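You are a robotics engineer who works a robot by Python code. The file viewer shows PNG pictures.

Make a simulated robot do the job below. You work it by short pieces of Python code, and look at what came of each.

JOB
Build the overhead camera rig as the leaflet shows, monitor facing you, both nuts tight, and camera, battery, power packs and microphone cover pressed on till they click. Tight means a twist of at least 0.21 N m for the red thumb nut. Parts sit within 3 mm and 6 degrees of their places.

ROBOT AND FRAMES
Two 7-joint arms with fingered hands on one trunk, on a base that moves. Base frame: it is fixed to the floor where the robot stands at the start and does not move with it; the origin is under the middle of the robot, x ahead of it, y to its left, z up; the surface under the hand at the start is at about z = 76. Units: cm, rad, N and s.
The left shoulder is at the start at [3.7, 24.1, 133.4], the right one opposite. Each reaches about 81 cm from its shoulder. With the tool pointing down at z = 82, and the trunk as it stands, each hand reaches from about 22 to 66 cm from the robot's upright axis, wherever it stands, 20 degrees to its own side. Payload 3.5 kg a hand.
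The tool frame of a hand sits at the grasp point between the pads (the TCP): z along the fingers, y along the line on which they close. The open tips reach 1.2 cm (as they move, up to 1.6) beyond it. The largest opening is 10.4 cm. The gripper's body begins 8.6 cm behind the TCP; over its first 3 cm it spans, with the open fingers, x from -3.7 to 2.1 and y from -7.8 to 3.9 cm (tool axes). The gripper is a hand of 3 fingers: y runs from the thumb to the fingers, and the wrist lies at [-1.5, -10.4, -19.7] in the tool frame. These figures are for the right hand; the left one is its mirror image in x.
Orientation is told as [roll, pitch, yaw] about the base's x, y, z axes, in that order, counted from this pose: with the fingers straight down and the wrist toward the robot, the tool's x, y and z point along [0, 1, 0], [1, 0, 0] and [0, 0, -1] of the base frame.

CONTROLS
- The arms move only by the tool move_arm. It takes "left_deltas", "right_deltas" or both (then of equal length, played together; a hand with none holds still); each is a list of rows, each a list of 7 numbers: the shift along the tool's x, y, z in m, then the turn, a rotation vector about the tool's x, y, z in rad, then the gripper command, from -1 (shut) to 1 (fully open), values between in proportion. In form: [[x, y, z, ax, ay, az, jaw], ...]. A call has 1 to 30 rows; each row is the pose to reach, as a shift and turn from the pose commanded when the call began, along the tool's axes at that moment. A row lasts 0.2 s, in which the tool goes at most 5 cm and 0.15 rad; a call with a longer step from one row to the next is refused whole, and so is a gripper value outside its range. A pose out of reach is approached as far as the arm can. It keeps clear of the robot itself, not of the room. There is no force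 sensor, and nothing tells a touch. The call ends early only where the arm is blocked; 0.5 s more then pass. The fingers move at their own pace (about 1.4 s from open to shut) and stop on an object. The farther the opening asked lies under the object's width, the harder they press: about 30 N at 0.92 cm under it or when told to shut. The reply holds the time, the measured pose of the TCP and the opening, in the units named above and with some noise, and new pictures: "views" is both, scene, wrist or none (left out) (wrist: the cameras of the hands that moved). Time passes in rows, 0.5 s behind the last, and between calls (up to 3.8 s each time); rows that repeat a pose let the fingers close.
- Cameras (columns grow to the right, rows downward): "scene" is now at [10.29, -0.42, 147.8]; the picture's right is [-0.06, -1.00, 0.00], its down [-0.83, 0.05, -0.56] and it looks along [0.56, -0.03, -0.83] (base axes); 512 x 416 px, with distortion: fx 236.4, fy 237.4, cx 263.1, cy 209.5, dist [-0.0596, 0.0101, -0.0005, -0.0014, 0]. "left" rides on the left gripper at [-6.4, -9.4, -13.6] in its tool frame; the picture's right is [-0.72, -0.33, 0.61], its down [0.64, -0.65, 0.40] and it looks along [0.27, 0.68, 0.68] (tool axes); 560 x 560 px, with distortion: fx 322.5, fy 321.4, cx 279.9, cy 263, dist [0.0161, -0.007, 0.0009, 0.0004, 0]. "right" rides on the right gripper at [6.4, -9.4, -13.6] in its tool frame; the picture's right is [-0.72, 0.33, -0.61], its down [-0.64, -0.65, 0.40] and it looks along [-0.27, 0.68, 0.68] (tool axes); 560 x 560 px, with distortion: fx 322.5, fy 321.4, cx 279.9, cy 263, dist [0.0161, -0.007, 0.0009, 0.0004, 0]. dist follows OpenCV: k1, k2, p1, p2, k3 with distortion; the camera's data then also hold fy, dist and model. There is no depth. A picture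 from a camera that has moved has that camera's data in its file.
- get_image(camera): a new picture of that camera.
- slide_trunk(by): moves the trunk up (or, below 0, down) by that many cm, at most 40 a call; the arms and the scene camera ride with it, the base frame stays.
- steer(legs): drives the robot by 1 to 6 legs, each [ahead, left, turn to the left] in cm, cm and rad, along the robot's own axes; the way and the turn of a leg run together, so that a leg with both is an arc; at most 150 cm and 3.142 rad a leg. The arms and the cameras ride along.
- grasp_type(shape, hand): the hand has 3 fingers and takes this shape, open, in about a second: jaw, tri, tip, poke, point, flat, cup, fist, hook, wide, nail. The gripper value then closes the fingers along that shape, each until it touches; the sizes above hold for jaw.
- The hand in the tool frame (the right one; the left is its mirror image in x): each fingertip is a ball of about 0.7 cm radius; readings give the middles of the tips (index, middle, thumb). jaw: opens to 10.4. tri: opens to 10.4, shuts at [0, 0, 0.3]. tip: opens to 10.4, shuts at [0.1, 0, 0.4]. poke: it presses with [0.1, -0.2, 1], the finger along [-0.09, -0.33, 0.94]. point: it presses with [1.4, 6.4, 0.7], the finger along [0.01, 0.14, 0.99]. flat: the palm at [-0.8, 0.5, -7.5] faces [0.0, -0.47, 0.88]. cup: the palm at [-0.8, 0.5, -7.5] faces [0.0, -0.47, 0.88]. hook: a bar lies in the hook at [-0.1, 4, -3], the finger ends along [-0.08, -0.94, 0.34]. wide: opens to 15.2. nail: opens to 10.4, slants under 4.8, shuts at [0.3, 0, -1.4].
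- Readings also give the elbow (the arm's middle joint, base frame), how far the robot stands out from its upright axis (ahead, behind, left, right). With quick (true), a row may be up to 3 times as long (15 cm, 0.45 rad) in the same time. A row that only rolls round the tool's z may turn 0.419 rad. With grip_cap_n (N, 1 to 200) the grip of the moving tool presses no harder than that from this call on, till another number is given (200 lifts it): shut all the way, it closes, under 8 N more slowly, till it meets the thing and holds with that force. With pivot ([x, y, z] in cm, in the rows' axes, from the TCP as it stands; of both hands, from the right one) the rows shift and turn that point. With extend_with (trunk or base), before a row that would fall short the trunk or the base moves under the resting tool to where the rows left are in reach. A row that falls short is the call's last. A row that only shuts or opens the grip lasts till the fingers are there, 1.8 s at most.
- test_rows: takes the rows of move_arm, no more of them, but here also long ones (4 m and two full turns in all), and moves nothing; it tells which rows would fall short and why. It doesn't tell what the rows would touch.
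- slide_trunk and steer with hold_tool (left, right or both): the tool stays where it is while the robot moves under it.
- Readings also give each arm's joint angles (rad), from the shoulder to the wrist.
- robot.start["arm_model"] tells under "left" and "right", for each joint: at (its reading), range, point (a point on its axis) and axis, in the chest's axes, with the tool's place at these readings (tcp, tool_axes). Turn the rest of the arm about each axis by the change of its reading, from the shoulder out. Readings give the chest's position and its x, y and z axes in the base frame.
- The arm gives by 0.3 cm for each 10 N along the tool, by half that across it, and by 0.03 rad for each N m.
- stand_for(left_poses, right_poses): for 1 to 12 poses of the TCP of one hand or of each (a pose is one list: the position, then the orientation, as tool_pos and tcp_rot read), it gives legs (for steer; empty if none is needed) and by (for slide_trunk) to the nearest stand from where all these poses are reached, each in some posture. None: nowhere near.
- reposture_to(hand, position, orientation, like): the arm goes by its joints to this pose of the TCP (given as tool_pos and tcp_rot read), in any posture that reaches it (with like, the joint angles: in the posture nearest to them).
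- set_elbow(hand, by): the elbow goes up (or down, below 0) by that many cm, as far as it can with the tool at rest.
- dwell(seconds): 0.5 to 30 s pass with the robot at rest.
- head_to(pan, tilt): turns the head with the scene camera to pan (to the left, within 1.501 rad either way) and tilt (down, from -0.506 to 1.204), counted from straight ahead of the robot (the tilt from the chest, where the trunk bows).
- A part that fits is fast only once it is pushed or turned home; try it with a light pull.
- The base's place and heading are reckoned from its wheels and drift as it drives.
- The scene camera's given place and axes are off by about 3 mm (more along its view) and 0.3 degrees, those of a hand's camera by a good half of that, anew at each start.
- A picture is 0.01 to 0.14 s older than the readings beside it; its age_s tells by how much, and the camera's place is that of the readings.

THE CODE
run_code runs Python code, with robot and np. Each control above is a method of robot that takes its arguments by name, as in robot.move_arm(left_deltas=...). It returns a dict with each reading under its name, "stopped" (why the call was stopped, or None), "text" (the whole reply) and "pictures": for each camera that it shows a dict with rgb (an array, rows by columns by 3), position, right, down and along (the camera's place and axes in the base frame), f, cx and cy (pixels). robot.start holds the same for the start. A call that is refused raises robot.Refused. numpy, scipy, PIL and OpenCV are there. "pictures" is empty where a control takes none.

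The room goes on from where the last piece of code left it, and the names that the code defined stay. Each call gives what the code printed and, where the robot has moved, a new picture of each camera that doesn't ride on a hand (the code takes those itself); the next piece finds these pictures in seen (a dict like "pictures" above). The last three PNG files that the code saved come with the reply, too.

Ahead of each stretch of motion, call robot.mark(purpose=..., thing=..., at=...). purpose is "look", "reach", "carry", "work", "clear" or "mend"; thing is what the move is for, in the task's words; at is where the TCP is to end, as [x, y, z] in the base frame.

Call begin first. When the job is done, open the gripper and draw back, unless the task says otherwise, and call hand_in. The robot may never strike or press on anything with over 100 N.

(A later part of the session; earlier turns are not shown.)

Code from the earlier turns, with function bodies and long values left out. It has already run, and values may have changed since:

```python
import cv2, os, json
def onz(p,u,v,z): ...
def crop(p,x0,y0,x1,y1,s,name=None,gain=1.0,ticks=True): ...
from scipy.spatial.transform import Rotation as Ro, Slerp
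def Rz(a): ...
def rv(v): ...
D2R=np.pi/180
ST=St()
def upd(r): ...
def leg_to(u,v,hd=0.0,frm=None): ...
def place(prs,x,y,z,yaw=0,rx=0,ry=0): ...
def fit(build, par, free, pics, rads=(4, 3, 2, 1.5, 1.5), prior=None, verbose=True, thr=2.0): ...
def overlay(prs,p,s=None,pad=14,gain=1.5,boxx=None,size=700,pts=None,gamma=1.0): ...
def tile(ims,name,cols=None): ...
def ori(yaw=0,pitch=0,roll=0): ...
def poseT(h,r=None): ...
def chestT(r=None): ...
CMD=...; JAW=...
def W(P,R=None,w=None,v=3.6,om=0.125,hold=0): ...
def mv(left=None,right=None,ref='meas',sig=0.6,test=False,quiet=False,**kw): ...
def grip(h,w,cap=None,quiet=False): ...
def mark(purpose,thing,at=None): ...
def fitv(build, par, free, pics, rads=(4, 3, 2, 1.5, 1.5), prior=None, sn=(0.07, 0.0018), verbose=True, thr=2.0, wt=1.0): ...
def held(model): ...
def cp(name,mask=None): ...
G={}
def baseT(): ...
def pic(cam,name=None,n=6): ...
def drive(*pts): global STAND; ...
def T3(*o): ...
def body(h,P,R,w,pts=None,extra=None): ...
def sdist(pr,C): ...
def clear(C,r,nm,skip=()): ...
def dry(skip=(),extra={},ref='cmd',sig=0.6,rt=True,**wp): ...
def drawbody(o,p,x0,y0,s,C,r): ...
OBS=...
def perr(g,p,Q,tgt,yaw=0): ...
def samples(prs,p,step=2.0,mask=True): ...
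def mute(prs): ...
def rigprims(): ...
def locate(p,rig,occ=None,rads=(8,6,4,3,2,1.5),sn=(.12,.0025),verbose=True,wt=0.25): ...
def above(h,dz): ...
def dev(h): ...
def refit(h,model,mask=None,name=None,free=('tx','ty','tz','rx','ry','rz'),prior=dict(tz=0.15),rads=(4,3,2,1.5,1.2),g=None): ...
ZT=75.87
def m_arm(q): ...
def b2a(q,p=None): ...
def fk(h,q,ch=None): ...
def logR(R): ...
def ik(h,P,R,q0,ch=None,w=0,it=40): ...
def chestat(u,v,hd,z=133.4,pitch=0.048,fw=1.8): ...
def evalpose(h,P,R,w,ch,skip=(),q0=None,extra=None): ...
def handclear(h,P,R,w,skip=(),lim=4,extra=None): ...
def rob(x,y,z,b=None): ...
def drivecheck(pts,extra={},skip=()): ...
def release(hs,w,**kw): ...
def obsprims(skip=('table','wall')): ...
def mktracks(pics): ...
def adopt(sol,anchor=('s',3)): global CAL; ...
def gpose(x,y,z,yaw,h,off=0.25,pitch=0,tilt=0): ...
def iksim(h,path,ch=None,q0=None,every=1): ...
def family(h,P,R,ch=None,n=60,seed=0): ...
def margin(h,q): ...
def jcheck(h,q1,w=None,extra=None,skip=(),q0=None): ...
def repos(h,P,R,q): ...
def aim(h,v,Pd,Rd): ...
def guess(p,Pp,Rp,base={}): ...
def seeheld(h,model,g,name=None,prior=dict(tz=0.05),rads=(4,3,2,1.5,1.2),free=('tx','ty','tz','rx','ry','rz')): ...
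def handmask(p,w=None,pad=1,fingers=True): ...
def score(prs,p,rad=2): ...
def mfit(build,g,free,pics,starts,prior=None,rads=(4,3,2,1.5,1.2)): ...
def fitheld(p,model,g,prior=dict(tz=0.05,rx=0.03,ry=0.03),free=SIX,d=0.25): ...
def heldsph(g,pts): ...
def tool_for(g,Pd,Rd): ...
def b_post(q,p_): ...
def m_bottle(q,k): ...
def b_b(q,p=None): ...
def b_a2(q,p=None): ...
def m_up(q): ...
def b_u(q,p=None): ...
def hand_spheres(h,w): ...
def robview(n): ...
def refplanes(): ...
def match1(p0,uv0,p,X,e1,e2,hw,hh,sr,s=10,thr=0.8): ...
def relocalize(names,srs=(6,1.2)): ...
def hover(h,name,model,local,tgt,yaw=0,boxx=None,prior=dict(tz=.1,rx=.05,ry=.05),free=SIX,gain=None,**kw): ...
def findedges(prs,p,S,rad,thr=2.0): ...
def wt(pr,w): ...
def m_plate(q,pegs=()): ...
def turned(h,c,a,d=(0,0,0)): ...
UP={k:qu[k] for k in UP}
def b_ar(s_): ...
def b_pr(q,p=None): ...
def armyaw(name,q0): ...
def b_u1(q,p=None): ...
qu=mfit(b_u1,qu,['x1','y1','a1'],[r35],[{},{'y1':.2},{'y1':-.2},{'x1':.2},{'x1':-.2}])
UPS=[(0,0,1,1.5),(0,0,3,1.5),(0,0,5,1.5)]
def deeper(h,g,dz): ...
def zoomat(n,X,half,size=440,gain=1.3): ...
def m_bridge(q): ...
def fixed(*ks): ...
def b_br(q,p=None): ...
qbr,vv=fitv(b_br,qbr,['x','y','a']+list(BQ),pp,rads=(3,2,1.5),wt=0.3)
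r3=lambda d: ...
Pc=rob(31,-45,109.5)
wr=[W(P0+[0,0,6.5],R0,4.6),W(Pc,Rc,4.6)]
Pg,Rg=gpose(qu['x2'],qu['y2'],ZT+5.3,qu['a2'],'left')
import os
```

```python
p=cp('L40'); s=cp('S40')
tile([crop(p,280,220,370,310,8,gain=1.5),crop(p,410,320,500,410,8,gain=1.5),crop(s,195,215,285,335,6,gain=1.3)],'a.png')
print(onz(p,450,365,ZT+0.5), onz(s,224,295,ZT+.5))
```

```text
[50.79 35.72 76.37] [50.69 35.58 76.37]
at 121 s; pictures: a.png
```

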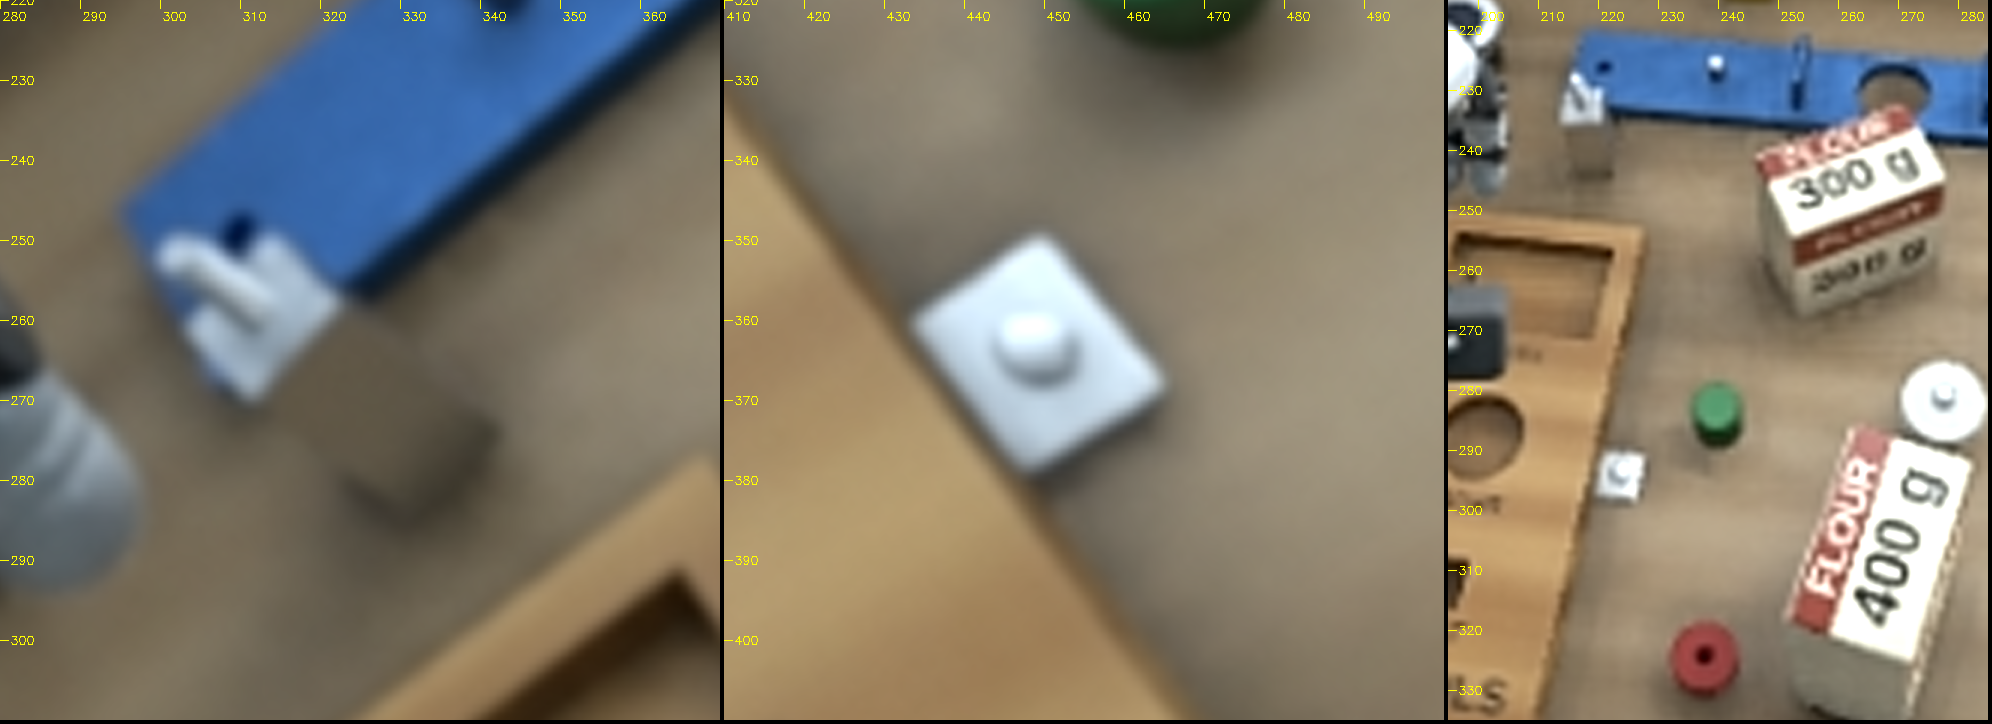

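```python
q=fit(lambda q,p:place(m_up(q),q['x2'],q['y2'],ZT,q['a2']),qu,['x2','y2','a2'],[cp('L40'),cp('S40')])
Pg,Rg=gpose(qu['x2'],qu['y2'],ZT+5.3,qu['a2'],'left')
wl=[W(Pg+[-3,0,11],Rg,4.8),W(Pg+[0,0,5],Rg,4.8)]
dry(left=wl,skip=('up2',))
mv(left=wl,ref='cmd')
p=pic('left','L41'); handmask(p)
q2=mfit(lambda q,p:place(m_up(q),q['x2'],q['y2'],ZT,q['a2']),qu,['x2','y2','a2'],[p],[{},{'x2':.3},{'x2':-.3},{'y2':.3},{'y2':-.3}])
tile([overlay(place(m_up(q2),q2['x2'],q2['y2'],ZT,q2['a2']),p,size=800,gain=1.5),overlay(obsprims(),p,boxx=(0,0,560,560),size=800,gain=1.3)],'a.png')
```

```text
fit: x2=70.153(0.041), y2=41.299(0.024), a2=0.184(0.028) | rms 0.22 n 154
left n 10 end [70.09 40.91 86.17] rpy [0.  0.  9.3] ikerr 0.00 q [ 0.52  0.14 -0.32  1.19 -0.02 -1.02  0.49] elb [ 32.  47. 108.] | 
arm-arm 36.1
every row is in reach
left t=123.6 [70.15 40.81 86.47] rpy [ 0.11 -0.29  9.35] dev [ 0.06 -0.1   0.3 ] drot(mrad) [ 3. -5.  1.] w 4.69 elb [ 33.  49. 108.] q [ 0.54  0.21 -0.45  1.21  0.03 -1.03  0.59]
score 0.35 {'x2': 70.09, 'y2': 41.14, 'a2': 0.139}
at 124 s; pictures: scene, a.png
```

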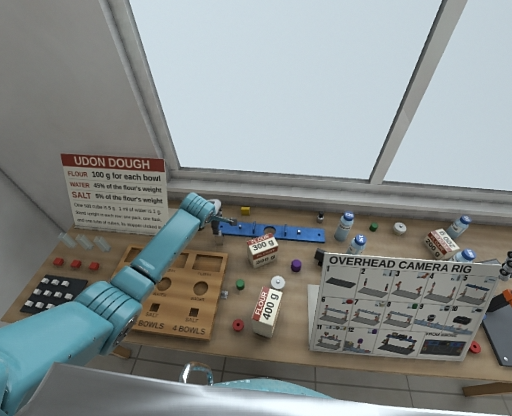

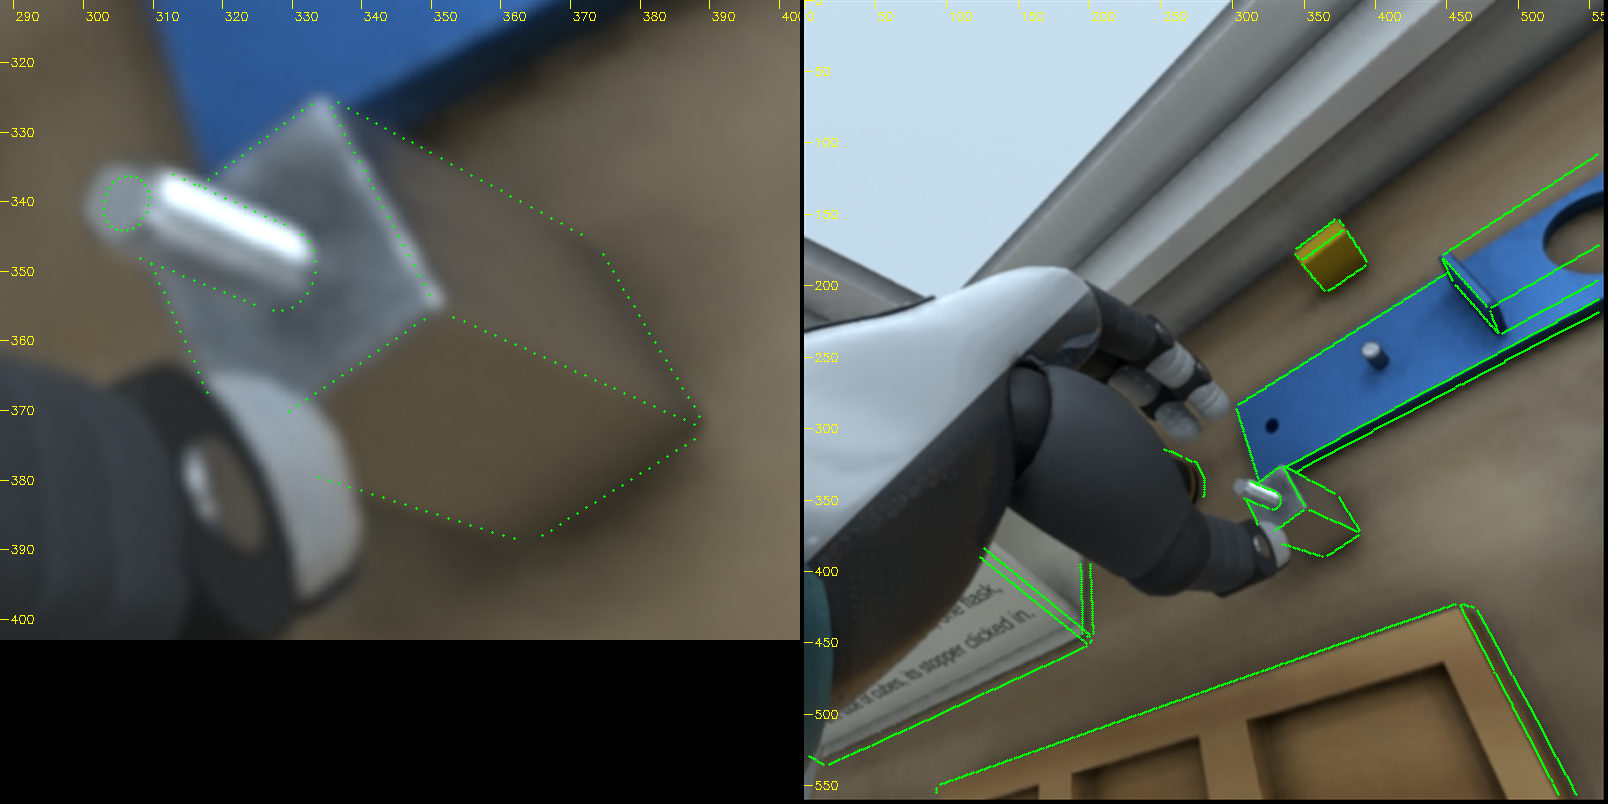

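```python
Pd,Rd=gpose(q2['x2'],q2['y2'],ZT+5.3,0.15,'left')
Pa,Ra=aim('left',p,Pd,Rd); print(Pa,Pd)
Pa[2]=Pd[2]-0.15
mv(left=[W(Pa,Ra,4.8,v=2.5)],ref='cmd')
grip('left',0.8,cap=12)
p=pic('left','L42')
g=guess(p,[q2['x2'],q2['y2'],ZT],Rz(q2['a2']),UP); print(r3(g))
g=G['left']=fitheld(p,m_up,g)
tile([overlay(held(m_up)(g,p),p,boxx=(240,270,420,440),size=900,gain=1.5)],'a.png')
```

```text
[70.14 41.18 80.94] [70.13 40.89 81.17]
left t=124.7 [70.11 41.23 81.21] rpy [ 0.23 -0.11  8.55] dev [-0.02  0.05  0.19] drot(mrad) [ 6. -5.  2.] w 4.69 elb [ 34.  47. 108.] q [ 0.56  0.17 -0.46  0.97  0.01 -0.82  0.59]
left t=126.1 [70.12 41.22 81.25] rpy [ 0.11 -0.23  8.55] dev [-0.01  0.04  0.23] drot(mrad) [ 4. -7.  2.] w 1.84 elb [ 34.  47. 108.] q [ 0.56  0.17 -0.46  0.97  0.01 -0.82  0.59]
tips [[-0.71, 1.6, 0.37], [1.05, 1.73, 0.39], [-0.04, -1.79, 0.31]]
{'W': 2.324, 'H': 6.013, 'sr': 0.383, 'sH': 8.5, 'tx': 0.031, 'ty': -0.025, 'tz': 5.381, 'rx': 0.004, 'ry': -0.001, 'rz': 0.012}
score 0.36 {'tx': 0.189, 'ty': -0.011, 'tz': 5.378, 'rx': -0.007, 'ry': 0.02, 'rz': 0.038}
at 126 s; pictures: scene, a.png
```

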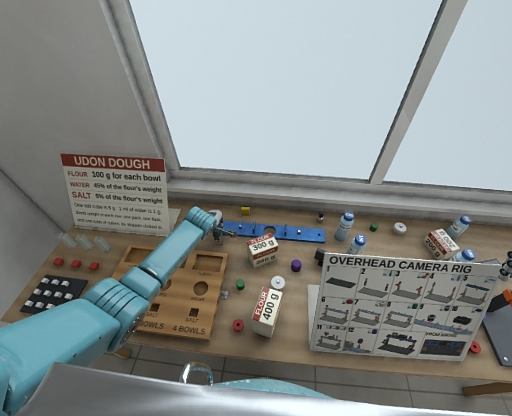

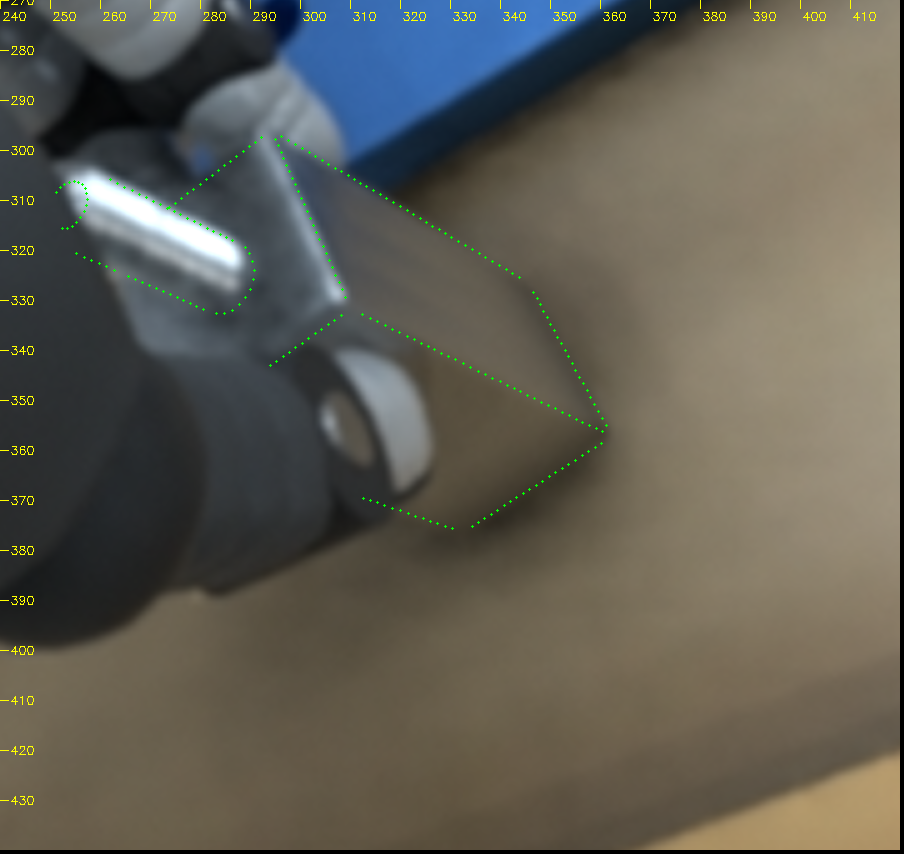

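```python
OBS.pop('up2',None)
P0,R0=CMD['left']
Pl=rob(35,21,104); Rl=ori(baseT()[2])
wl=[W(P0+[0,0,4.5],R0,0.8,v=2.5),W(P0+[-5,0,14],R0,0.8),W(Pl,Rl,0.8)]
EX={'left':heldsph(G['left'],UPS)}
dry(left=wl,extra=EX)
mark('carry','upper post',Pl)
mv(left=wl,ref='cmd')
print(drivecheck([(12.5,23,65*D2R)],EX))
p=pic('left','L43'); g=G['left']=fitheld(p,m_up,G['left'])
tile([overlay(held(m_up)(g,p),p,boxx=(240,270,420,440),size=800,gain=1.5),overlay(obsprims(),p,boxx=(0,0,560,560),size=800,gain=1.3)],'a.png')
```

```text
left n 12 end [ 47.63  40.53 104.  ] rpy [0. 0. 0.] ikerr 0.62 q [ 0.16  0.53 -0.36  2.5   0.25 -1.81  0.65] elb [ 22.  58. 107.] | table -0.1(held@0), bridge 2.1(held@0)
arm-arm 36.1
left hand would fall short: row 12 (row 12: joint 4 at its end (1 is at the shoulder); short by 0.8 cm and 0.0 rad; the last pose is in reach with the trunk moved by 5.0 cm; with extend_with the robot looks for a place from which the rows are in reach)
left t=128.8 [ 48.32  40.61 103.71] rpy [-0.23 -0.06  0.41] dev [ 0.69  0.08 -0.29] drot(mrad) [-4. -1.  7.] w 1.94 elb [ 21.  57. 107.] q [ 0.13  0.48 -0.32  2.51  0.2  -1.8   0.6 ]
drive: max u 13.1 right/leaflet 5.9(finger)
5.946419740376742
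score 0.45 {'tx': 0.045, 'ty': 0.014, 'tz': 5.372, 'rx': -0.004, 'ry': -0.0, 'rz': -0.001}
at 129 s; pictures: scene, a.png
```

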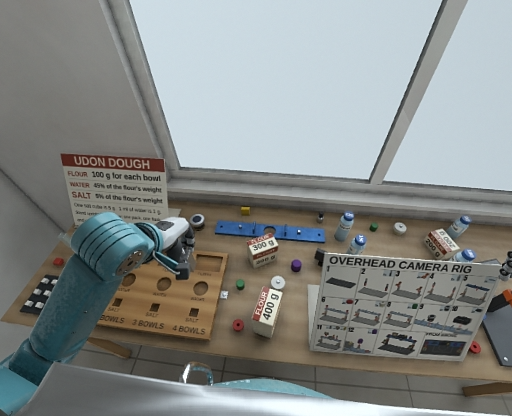

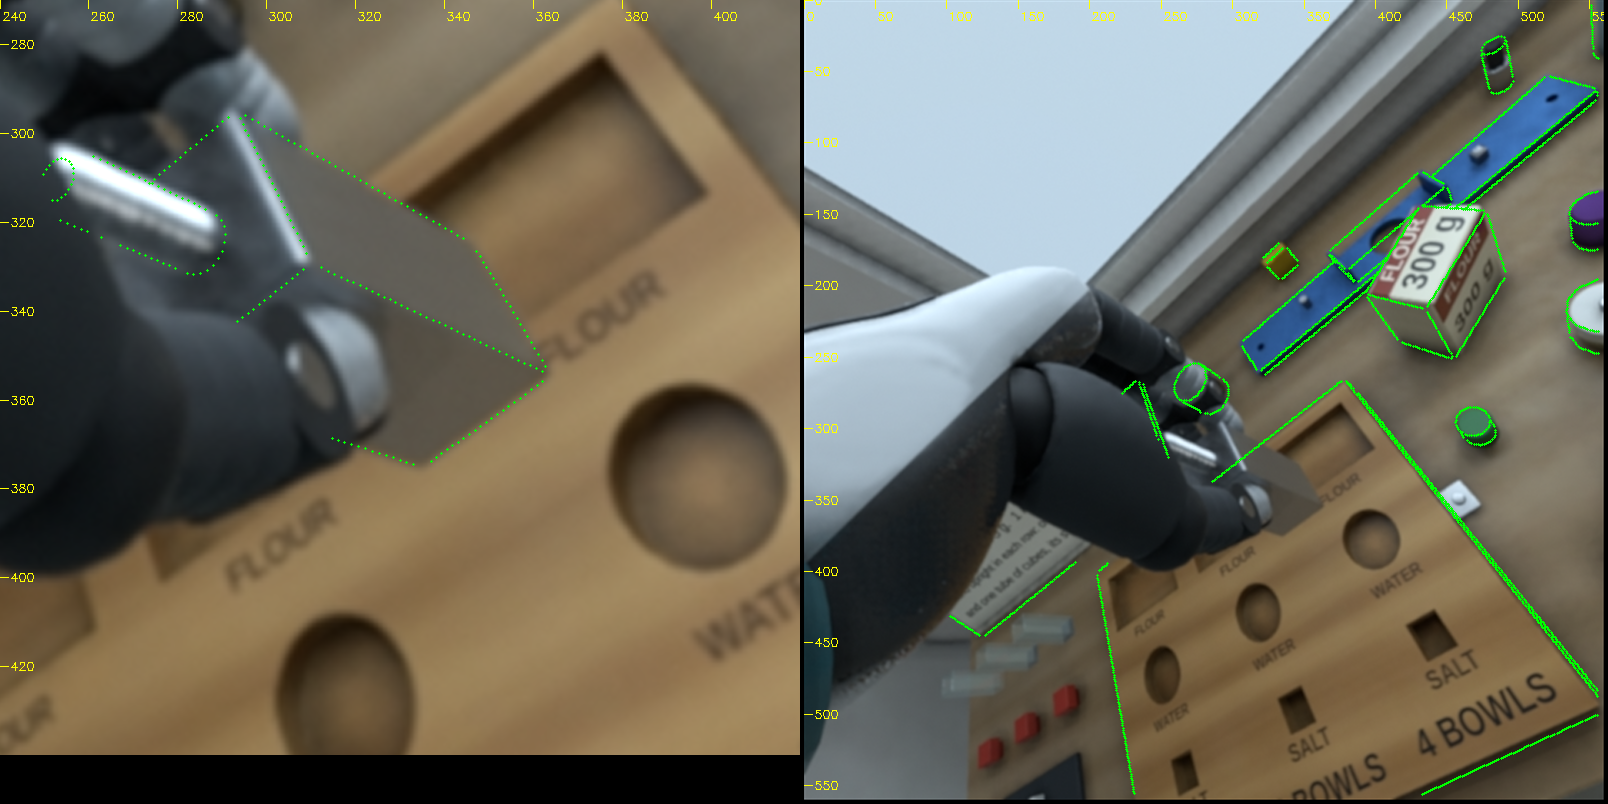

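```python
qr=np.array(ST.r['right_joint angles'])
def simpath(h,wps,start,ch,q0,w,skip=(),extra=None):
    path=[];P0,R0=start
    for P,R in wps:
        n=int(max(np.linalg.norm(np.array(P)-P0)/3,np.linalg.norm(Ro.from_matrix(R@R0.T).as_rotvec())/0.1,1))+1
        rvv=Ro.from_matrix(R@R0.T).as_rotvec()
        for t in np.linspace(0,1,n+1)[1:]: path.append((P0+(np.array(P)-P0)*t,rv(rvv*t)@R0,w))
        P0,R0=np.array(P,float),R
    out=iksim(h,path,ch,q0); worst={}
    for (P,R,w_),(q,e,pts) in zip(path,out):
        for k,(d,n) in clear(*body(h,P,R,w_,pts,extra),skip).items():
            if k not in worst or d<worst[k][0]: worst[k]=(d,n)
    qs=np.array([o[0] for o in out])
    print('  q',out[-1][0],'err %.2f'%max(o[1] for o in out),'marg %.2f j%d'%min(margin(h,q) for q in qs),'maxdq %.2f'%np.abs(np.diff(qs,axis=0)).max(),', '.join('%s %.1f(%s)'%(k,*v) for k,v in sorted(worst.items(),key=lambda a:a[1][0])[:4]))
    return out[-1][0],path,out
for v,hd in[(20,65),(23,65),(26,65),(22,72),(26,72),(30,60)]:
    b=np.array([12.5,v,hd*D2R]); ch=chestat(*b); print(v,hd)
    simpath('right',[([76.5,23.5,95],ori(np.pi/2)),([76.5,23.5,ZT+2.3],ori(np.pi/2))],(rob(31,-45,109.5,b),ori(b[2]+25*D2R)),ch,qr,13,skip=('bridge','table'))
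```

```text
20 65
  q [-0.03  0.65  0.45  0.87  1.37 -1.07 -1.52] err 0.01 marg 0.43 j4 maxdq 0.16 leaflet 2.1(upper), f300 5.4(thumb), batt 5.7(finger), wall 7.8(back)
23 65
  q [-0.08  0.65  0.53  0.86  1.38 -1.1  -1.58] err 0.01 marg 0.43 j4 maxdq 0.17 leaflet 2.2(fore), f300 5.4(thumb), batt 5.7(finger), wall 7.8(back)
26 65
  q [-0.12  0.66  0.6   0.83  1.39 -1.15 -1.65] err 0.01 marg 0.42 j4 maxdq 0.17 leaflet 2.3(fore), f300 5.4(thumb), batt 5.7(finger), wall 7.8(back)
22 72
  q [-0.21  0.6   0.74  0.9   1.37 -1.13 -1.6 ] err 0.01 marg 0.41 j4 maxdq 0.16 leaflet 1.9(fore), f300 5.4(thumb), batt 5.7(finger), wall 7.8(back)
26 72
  q [-0.26  0.61  0.84  0.84  1.38 -1.19 -1.7 ] err 0.01 marg 0.40 j4 maxdq 0.17 leaflet 2.4(fore), f300 5.4(thumb), batt 5.7(finger), wall 7.8(back)
30 60
  q [-0.03  0.7   0.51  0.74  1.41 -1.17 -1.73] err 0.00 marg 0.43 j4 maxdq 0.19 leaflet 3.0(fore), f300 5.4(thumb), batt 5.7(finger), wall 7.8(back)
at 129 s; pictures: none, as the robot has not moved
```

```python
for v,hd in[(34,60),(34,70),(38,60),(38,70),(38,80),(42,70),(42,80),(42,90)]:
    b=np.array([12.5,v,hd*D2R]); ch=chestat(*b); print(v,hd)
    simpath('right',[([76.5,23.5,95],ori(np.pi/2)),([76.5,23.5,ZT+2.3],ori(np.pi/2))],(rob(31,-45,109.5,b),ori(b[2]+25*D2R)),ch,qr,13,skip=('bridge','table'))
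print(ST.r['right_elbow'])
b=baseT()
for q in family('right',*poseT('right'),n=120): print(q,fk('right',q)[2][1] if 0 else '', np.array(fk('right',q)[2]).round(1).tolist())
```

```text
34 60
  q [-0.05  0.72  0.6   0.64  1.42 -1.22 -1.84] err 0.01 marg 0.42 j4 maxdq 0.22 leaflet 4.0(fore), f300 5.4(thumb), batt 5.7(finger), wall 7.8(back)
34 70
  q [-0.27  0.68  0.93  0.62  1.41 -1.28 -1.93] err 0.01 marg 0.39 j4 maxdq 0.22 leaflet 4.8(fore), f300 5.4(thumb), batt 5.7(finger), wall 7.8(back)
38 60
  q [-0.02  0.78  0.65  0.44  1.42 -1.27 -2.  ] err 0.01 marg 0.41 j4 maxdq 0.29 f300 5.4(thumb), leaflet 5.5(fore), batt 5.7(finger), wall 7.8(back)
38 70
  q [-0.19  0.82  0.98  0.24  1.41 -1.31 -2.17] err 0.01 marg 0.21 j4 maxdq 0.43 f300 5.4(thumb), batt 5.7(finger), leaflet 7.0(fore), wall 7.8(back)
38 80
  q [-0.59  0.66  1.    0.48  1.78 -1.27 -2.11] err 1.32 marg 0.36 j1 maxdq 0.29 f300 5.4(thumb), batt 5.7(finger), wall 7.8(back), leaflet 9.2(upper)
42 70
  q [-0.53  0.83  0.47  0.47  2.17 -1.19 -2.13] err 1.69 marg 0.29 j4 maxdq 0.42 f300 5.4(thumb), batt 5.7(finger), wall 7.8(back), leaflet 9.3(upper)
42 80
  q [-0.74  0.72  0.73  0.41  2.2  -1.22 -2.22] err 17.11 marg 0.05 j4 maxdq 0.44 f300 5.4(thumb), batt 5.7(finger), wall 7.8(back), monitor 10.2(cam)
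42 90
  q [-0.6   0.81  0.88  0.04  2.11 -1.39 -2.54] err 19.47 marg 0.01 j4 maxdq 0.41 f300 5.4(thumb), batt 5.7(finger), wall 5.9(fore), monitor 10.2(cam)
[6.69, -31.8, 116.2]
[ 1.94  2.   -1.93  2.16  1.6  -0.97 -0.3 ]  [[16.4, 2.4, 133.3], [16.4, -4.3, 133.3], [12.8, -12.5, 132.1], [7.0, -32.8, 129.1], [16.3, -34.0, 128.9], [34.9, -30.5, 129.3], [37.9, -29.1, 124.9]]
[ 1.71  1.97 -1.78  2.16  1.65 -0.87 -0.31]  [[16.4, 2.4, 133.3], [16.4, -4.3, 133.3], [12.8, -12.6, 133.0], [7.2, -33.1, 131.8], [16.4, -34.2, 130.8], [34.9, -30.5, 129.3], [37.9, -29.1, 124.9]]
[ 1.48  1.96 -1.62  2.16  1.71 -0.77 -0.32]  [[16.4, 2.4, 133.3], [16.4, -4.3, 133.3], [12.9, -12.6, 133.8], [7.5, -33.2, 134.4], [16.7, -34.3, 132.7], [34.9, -30.5, 129.3], [37.9, -29.1, 124.9]]
[ 0.88  2.   -1.22  2.16  1.91 -0.52 -0.42]  [[16.4, 2.4, 133.3], [16.4, -4.3, 133.3], [13.6, -12.5, 135.9], [9.5, -32.8, 140.8], [18.1, -34.0, 137.2], [34.9, -30.5, 129.3], [37.9, -29.1, 124.9]]
[ 0.65  2.05 -1.08  2.16  2.05 -0.41 -0.53]  [[16.4, 2.4, 133.3], [16.4, -4.3, 133.3], [14.0, -12.3, 136.7], [10.9, -32.3, 143.6], [19.1, -33.6, 139.2], [34.9, -30.5, 129.3], [37.9, -29.1, 124.9]]
[ 0.33  2.15 -0.92  2.16  2.53 -0.26 -0.94]  [[16.4, 2.4, 133.3], [16.4, -4.3, 133.3], [15.0, -11.9, 138.1], [13.9, -30.8, 147.8], [21.2, -32.5, 142.2], [34.9, -30.5, 129.3], [37.9, -29.1, 124.9]]
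[ 0.18  2.22 -0.87  2.16 -0.09  0.21  1.73]  [[16.4, 2.4, 133.3], [16.4, -4.3, 133.3], [15.6, -11.5, 138.7], [16.0, -29.7, 149.8], [22.7, -31.7, 143.7], [34.9, -30.5, 129.3], [37.9, -29.1, 124.9]]
[ 0.14  2.24 -0.85  2.16  0.11  0.22  1.53]  [[16.4, 2.4, 133.3], [16.4, -4.3, 133.3], [15.9, -11.4, 138.9], [16.7, -29.2, 150.5], [23.2, -31.4, 144.1], [34.9, -30.5, 129.3], [37.9, -29.1, 124.9]]
[ 0.1   2.27 -0.84  2.16 -2.85 -0.22 -1.77]  [[16.4, 2.4, 133.3], [16.4, -4.3, 133.3], [16.1, -11.2, 139.1], [17.4, -28.8, 151.0], [23.7, -31.1, 144.5], [34.9, -30.5, 129.3], [37.9, -29.1, 124.9]]
[ 0.04  2.3  -0.83  2.16  0.52  0.24  1.16]  [[16.4, 2.4, 133.3], [16.4, -4.3, 133.3], [16.4, -11.0, 139.3], [18.4, -28.2, 151.8], [24.4, -30.7, 145.0], [34.9, -30.5, 129.3], [37.9, -29.1, 124.9]]
[-0.03  2.34 -0.82  2.16  0.76  0.29  0.94]  [[16.4, 2.4, 133.3], [16.4, -4.3, 133.3], [16.9, -10.8, 139.6], [19.8, -27.4, 152.6], [25.4, -30.1, 145.7], [34.9, -30.5, 129.3], [37.9, -29.1, 124.9]]
[-0.15  2.42 -0.81  2.16  1.04  0.38  0.71]  [[16.4, 2.4, 133.3], [16.4, -4.3, 133.3], [17.7, -10.2, 140.0], [22.4, -25.7, 153.8], [27.3, -28.9, 146.5], [34.9, -30.5, 129.3], [37.9, -29.1, 124.9]]
[-0.3   0.8   0.82  2.16  1.33 -1.6  -0.37]  [[16.4, 2.4, 133.3], [16.4, -4.3, 133.3], [14.2, -10.8, 127.4], [11.5, -27.3, 114.2], [19.5, -30.0, 118.3], [34.9, -30.5, 129.3], [37.9, -29.1, 124.9]]
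[ 0.06  0.53  0.83  2.16  1.1  -1.99 -0.52]  [[16.4, 2.4, 133.3], [16.4, -4.3, 133.3], [16.5, -8.9, 125.5], [18.6, -21.4, 108.4], [24.6, -25.8, 114.1], [34.9, -30.5, 129.3], [37.9, -29.1, 124.9]]
[-0.73  1.02  0.95  2.16  1.49 -1.23 -0.31]  [[16.4, 2.4, 133.3], [16.4, -4.3, 133.3], [13.0, -12.0, 130.0], [7.8, -31.2, 122.3], [16.9, -32.8, 124.0], [34.9, -30.5, 129.3], [37.9, -29.1, 124.9]]
[-0.94  1.09  1.06  2.16  1.54 -1.1  -0.3 ]  [[16.4, 2.4, 133.3], [16.4, -4.3, 133.3], [12.8, -12.3, 131.0], [7.2, -32.1, 125.6], [16.4, -33.5, 126.4], [34.9, -30.5, 129.3], [37.9, -29.1, 124.9]]
[-1.14  1.13  1.17  2.16  1.59 -1.   -0.3 ]  [[16.4, 2.4, 133.3], [16.4, -4.3, 133.3], [12.8, -12.5, 131.9], [7.0, -32.7, 128.4], [16.3, -33.9, 128.3], [34.9, -30.5, 129.3], [37.9, -29.1, 124.9]]
[ 1.67 -0.05  1.75  2.16 -1.14 -1.93 -2.51]  [[16.4, 2.4, 133.3], [16.4, -4.3, 133.3], [25.4, -3.8, 133.7], [46.6, -5.6, 134.2], [44.6, -14.5, 132.5], [34.9, -30.5, 129.3], [37.9, -29.1, 124.9]]
at 129 s; pictures: none, as the robot has not moved
```

```python
print(drivecheck([(12.3,31.5,65*D2R)],EX))
mark('reach','blue bridge',[76.5,23.5,ZT+2.3])
drive((12.3,31.5,65*D2R))
upd(robot.head_to(pan=-1.0,tilt=0.8))
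pic('scene','S44'); pic('left','L44'); pic('right','R44')
relocalize(['S44','R44'])
print(baseT())
tile([overlay(obsprims(),cp(n),boxx=(0,0,560,560) if n[0]!='S' else (60,60,460,360),size=900,gain=1.1) for n in['S44','R44']],'a.png')
```

```text
drive: max u 14.2 right/leaflet 6.0(finger)
5.974132877409348
t 132.1 baseT [11.96 31.88] 1.1322 chest [ 13.15  33.27 133.36] out [41.1, 24.0, 44.1, 56.6]
  left T [  8.62  72.68 103.7 ] rpyT(deg) [ 0.11  0.06 65.27] w 1.94 elb [-17.45  55.32 106.87] q [0.133, 0.48, -0.33, 2.508, 0.201, -1.81, 0.595]
  right T [ 65.69  40.83 109.54] rpyT(deg) [-0.06  0.   89.62] w 4.6 elb [ 54.86   8.89 116.31] q [-0.408, 0.859, 0.838, 2.169, 1.372, -1.494, -0.349]
reloc [-0.11 -0.16  0.  ] n [56 22] of 90 med 0.07
reloc [0.01 0.01 0.  ] n [61 25] of 86 med 0.07
base [11.85 31.74  1.13]
[11.85 31.74  1.13]
at 134 s; pictures: scene, a.png
```

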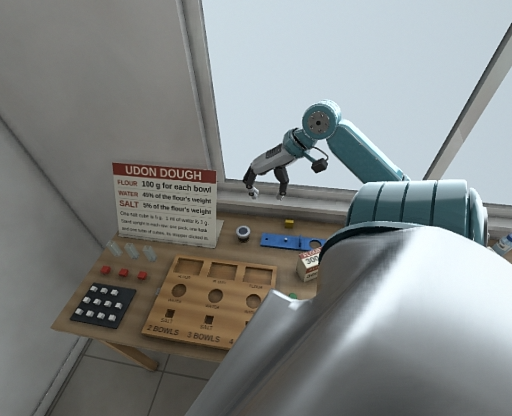

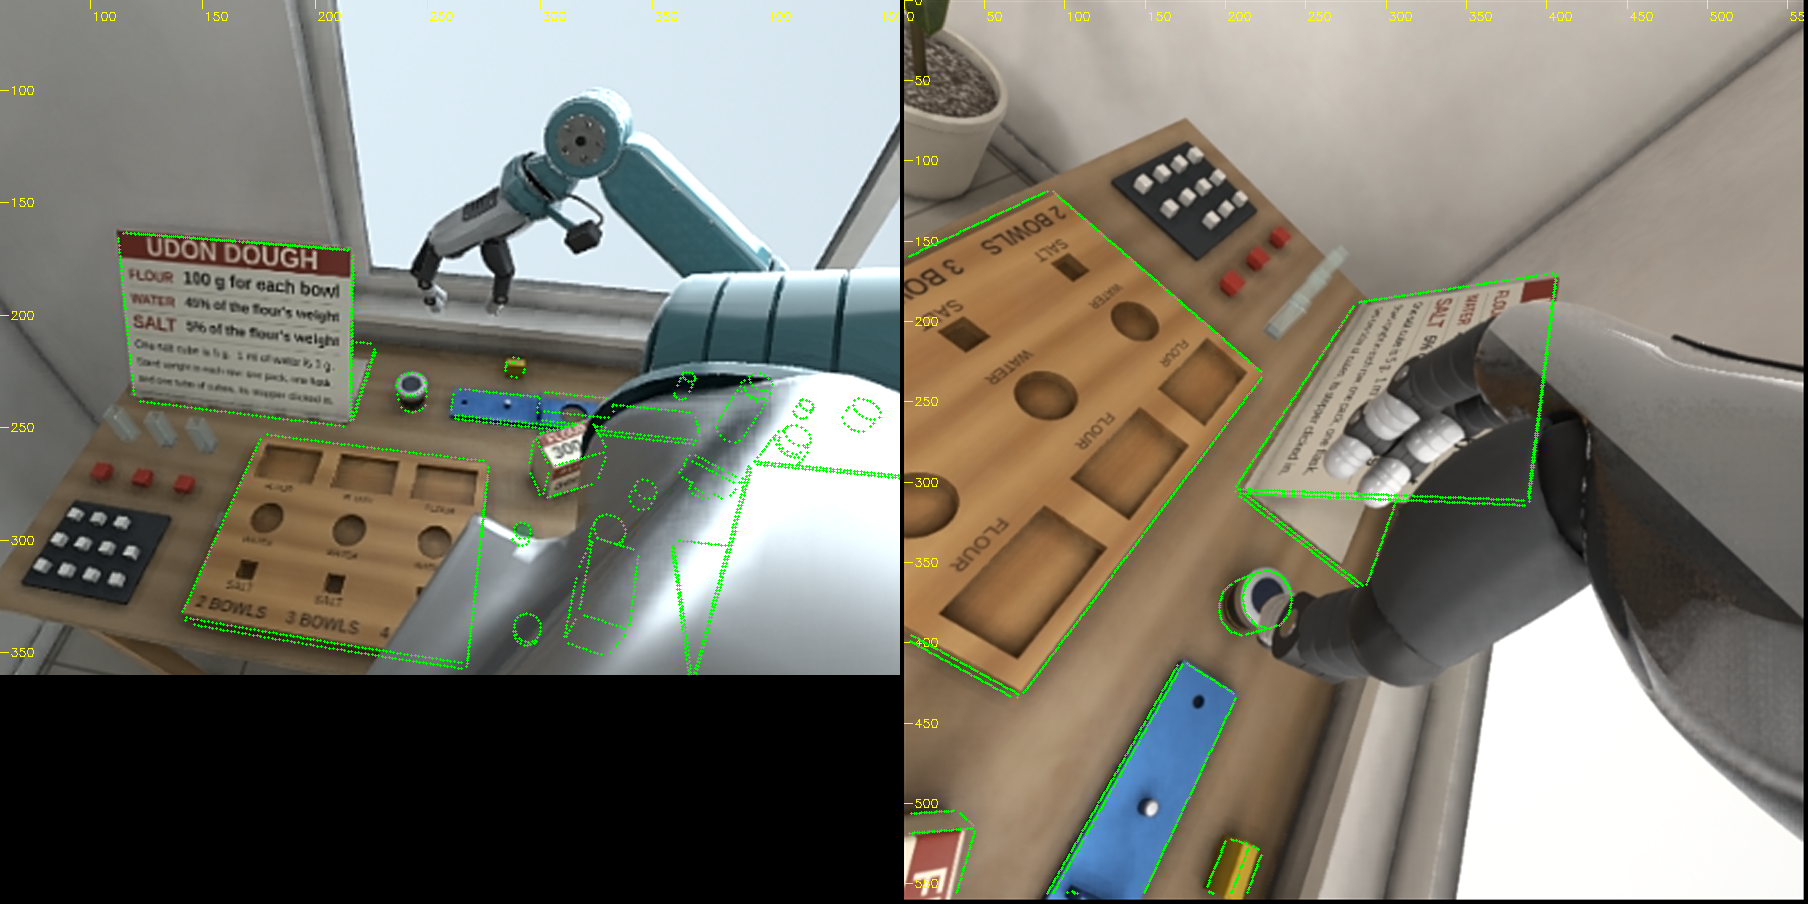

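```python
Ph,Rh=gpose(qbr['x'],qbr['y'],ZT+9,np.pi/2+(qbr['a']-np.pi),'right',off=0.1)
wr=[W(Ph+[-1,2,9],Rh,10.4),W(Ph,Rh,10.4)]
dry(right=wr,skip=('bridge',))
dry(right=wr+[W(Ph+[0,0,-7],Rh,10.4)],skip=('bridge','table'))
```

```text
right n 11 end [76.43 23.54 84.87] rpy [ 0.   0.  89.9] ikerr 0.00 q [-0.36  0.67  0.81  1.11  1.43 -1.29 -1.53] elb [ 51.  10. 112.] | 
arm-arm 36.1
every row is in reach
right n 13 end [76.43 23.54 77.87] rpy [ 0.   0.  89.9] ikerr 0.01 q [-0.15  0.69  0.7   0.7   1.42 -1.21 -1.81] elb [ 53.  14. 111.] | leaflet 3.4(fore@10)
arm-arm 36.1
every row is in reach
at 134 s; pictures: scene
```

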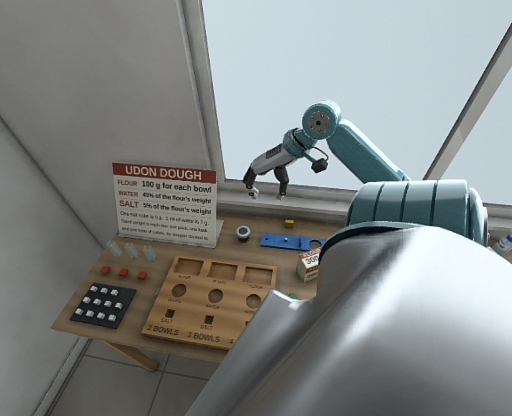

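```python
upd(robot.grasp_type(shape='wide',hand='right')); JAW['right']=10.4
print(ST.r['right_fingertips'],ST.r['right_width'])
mv(right=wr,ref='cmd')
p=pic('right','R45')
print(ST.r['right_fingertips'],ST.r['right_width'],chestT()[0])
tile([overlay(obsprims(('table','wall','bridge'))+place(m_bridge(qbr),qbr['x'],qbr['y'],ZT,qbr['a']),p,boxx=(0,0,560,560),size=1100,gain=1.1)],'a.png')
```

```text
[[0.62, 8.19, -1.27], [-1.17, 7.77, -1.01], [-0.24, -8.19, -1.28]] 14.64
right t=137.5 [76.49 23.79 84.75] rpy [-0.06 -0.06 89.65] dev [ 0.06  0.24 -0.12] drot(mrad) [ 1. -1. -4.] w 15.2 elb [ 51.  10. 112.] q [-0.35  0.68  0.81  1.1   1.43 -1.29 -1.53]
[[0.58, 8.16, -1.36], [-1.06, 8.33, -1.32], [0.07, -8.21, -1.52]] 15.2 [ 13.04  33.16 133.36]
at 137 s; pictures: scene, a.png
```

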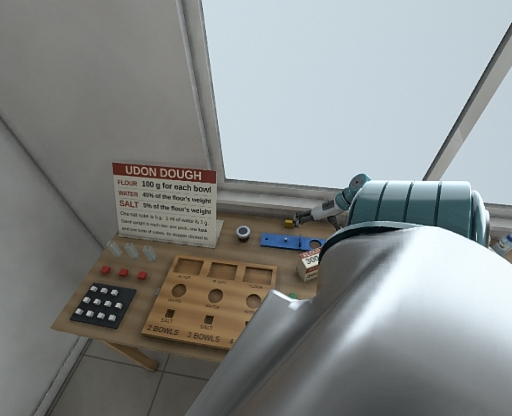

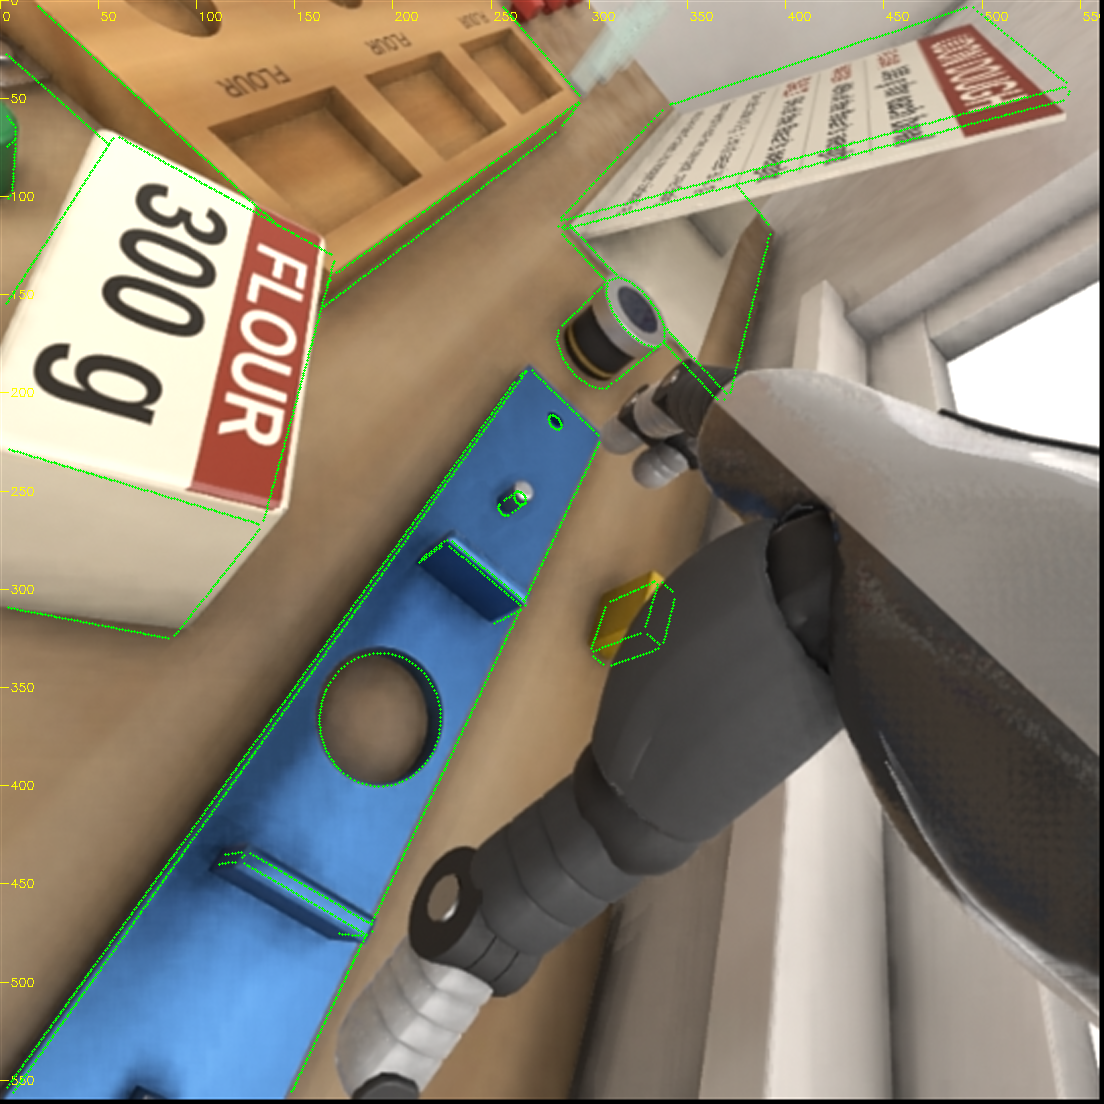

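```python
def b_br2(q,p=None): return place(m_bridge(q),q['x'],q['y'],ZT,q['a'])+fixed('f300')
p45=cp('R45'); m=np.zeros((560,560),np.uint8)
cv2.fillPoly(m,[np.array([(560,222),(390,183),(345,183),(303,215),(320,250),(352,260),(372,270),(310,310),(295,385),(240,430),(208,440),(205,480),(168,520),(180,560),(560,560)],np.int32)],1); p45['mask']=m
p44=handmask(cp('R44')); p41=handmask(cp('L41')); p43=handmask(cp('L43'))
q=dict(qbr,ft=0.45,fy=5.85,my=11.2,mh=1.5,mr=0.4)
q,vs=fitv(b_br2,q,['x','y','a','Lb','Wb','t','hr','lr','fy','ft','fw','fh','my','mr','mh','qy','qs','qh'],[p45,p44,p41,p43],rads=(5,4,3,2,1.5,1.2),prior=dict(qy=.3,qs=.2,qh=.3))
tile([overlay(b_br2(q),vs[0],boxx=(190,170,330,330),size=900,gain=1.1),overlay(b_br2(q),vs[0],boxx=(40,310,260,560),size=900,gain=1.1)],'a.png')
```

```text
fit: x=76.445(0.046), y=23.497(0.044), a=3.140(0.001), Lb=41.009(0.028), Wb=5.783(0.006), t=1.169(0.010), hr=0.448(0.009), lr=2.308(0.004), fy=5.887(0.006), ft=0.451(0.005), fw=4.092(0.021), fh=2.403(0.014), my=11.222(0.020), mr=0.464(0.012), mh=1.496(0.033), qy=10.740(0.028), qs=1.188(0.042), qh=1.166(0.075) | rms 0.14 n 2484
    R45 [-0.02  0.03 -0.04] [-2.5 -0.7 -2.4]
    R44 [ 0.02 -0.01 -0.02] [-0.   0.3 -0.9]
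    L41 [-0.    0.07  0.  ] [-0.2 -0.8  0.4]
    L43 [-0.01 -0.02  0.06] [-0.6  0.1  1.2]
at 137 s; pictures: a.png
```

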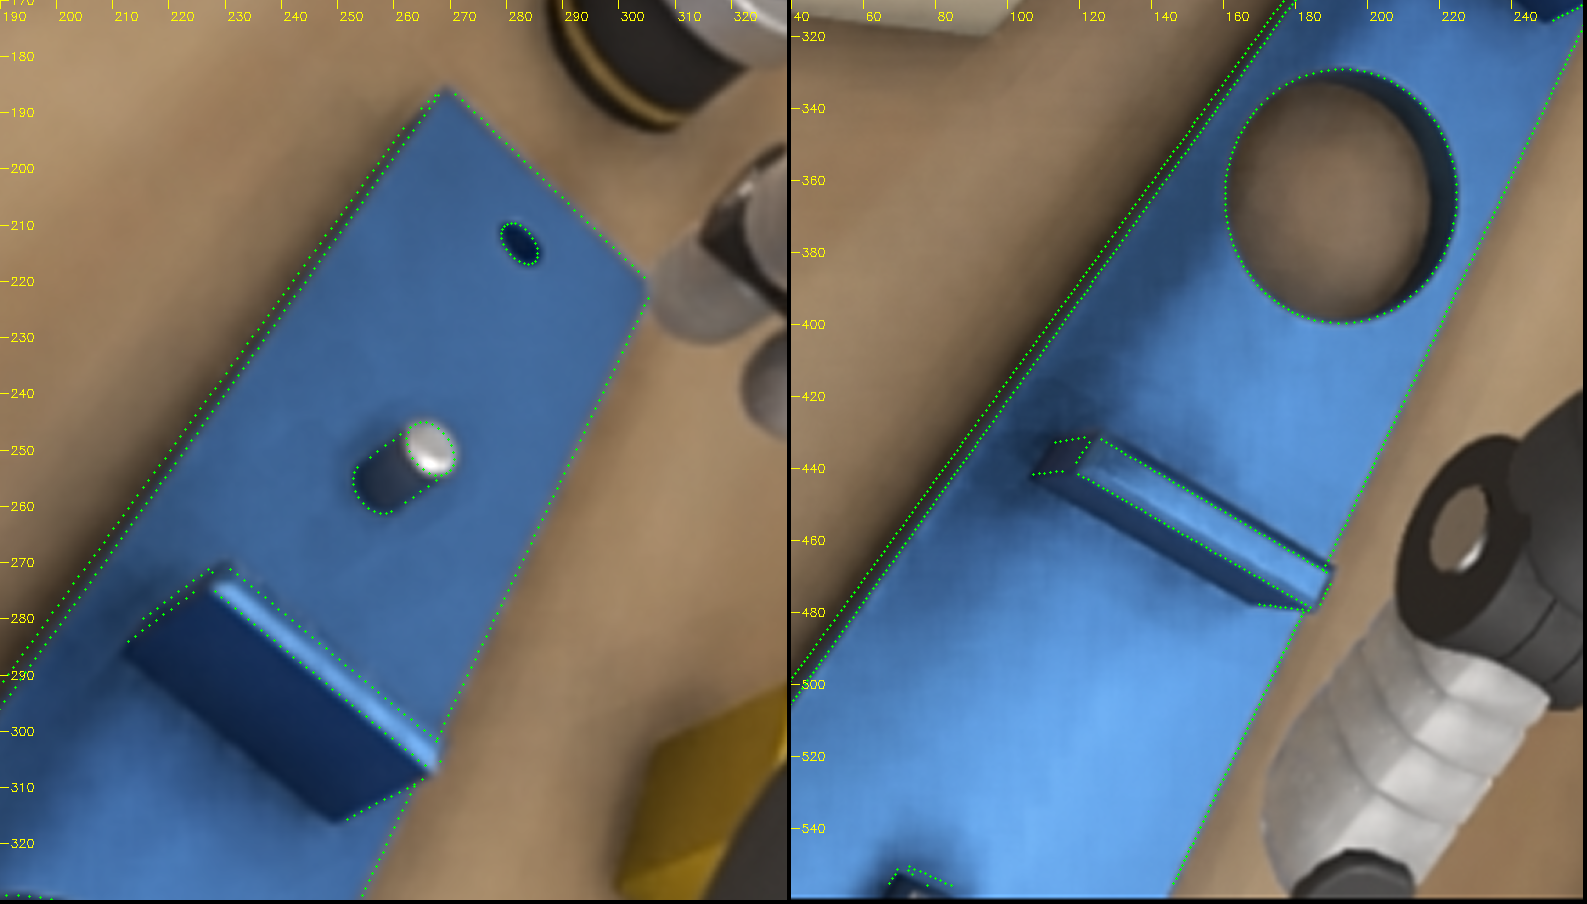

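```python
qbr=dict(q)
Pd,Rd=gpose(q['x'],q['y'],ZT+2.25,np.pi/2+(q['a']-np.pi),'right',off=0.12)
Pa,Ra=aim('right',vs[0],Pd,Rd); print(Pa,Pd)
Pa[2]=Pd[2]
wr=[W(Pa,Ra,10.4,v=2.5)]
dry(right=wr,skip=('bridge','table'))
mv(right=wr,ref='cmd')
print(ST.r['right_fingertips'],chestT()[0])
grip('right',0.8,cap=15)
p=pic('right','R46')
tile([overlay(b_br2(q),p,boxx=(0,0,560,560),size=1100,gain=1.1)],'a.png')
```

```text
[76.2  23.24 78.19] [76.32 23.5  78.12]
right n 5 end [76.2  23.24 78.12] rpy [ 0.3 -0.1 90. ] ikerr 0.00 q [-0.16  0.69  0.71  0.72  1.42 -1.22 -1.8 ] elb [ 53.  14. 111.] | leaflet 3.4(fore@2)
arm-arm 36.1
every row is in reach
right t=138.8 [76.29 23.35 78.1 ] rpy [ 0.    0.   90.28] dev [ 0.08  0.11 -0.02] drot(mrad) [-1. -4.  6.] w 15.2 elb [ 53.  14. 111.] q [-0.15  0.69  0.71  0.7   1.42 -1.22 -1.82]
[[0.58, 8.16, -1.36], [-1.06, 8.33, -1.32], [0.07, -8.21, -1.52]] [ 13.05  33.16 133.36]
right t=140.0 [76.29 23.39 78.16] rpy [ 0.   -0.29 90.28] dev [0.09 0.15 0.04] drot(mrad) [ 4. -4.  6.] w 12.42 elb [ 53.  14. 111.] q [-0.15  0.69  0.71  0.7   1.42 -1.22 -1.82]
tips [[0.55, 6.67, -0.18], [-1.13, 6.43, -0.11], [0.04, -7.07, -0.54]]
at 140 s; pictures: scene, a.png
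```

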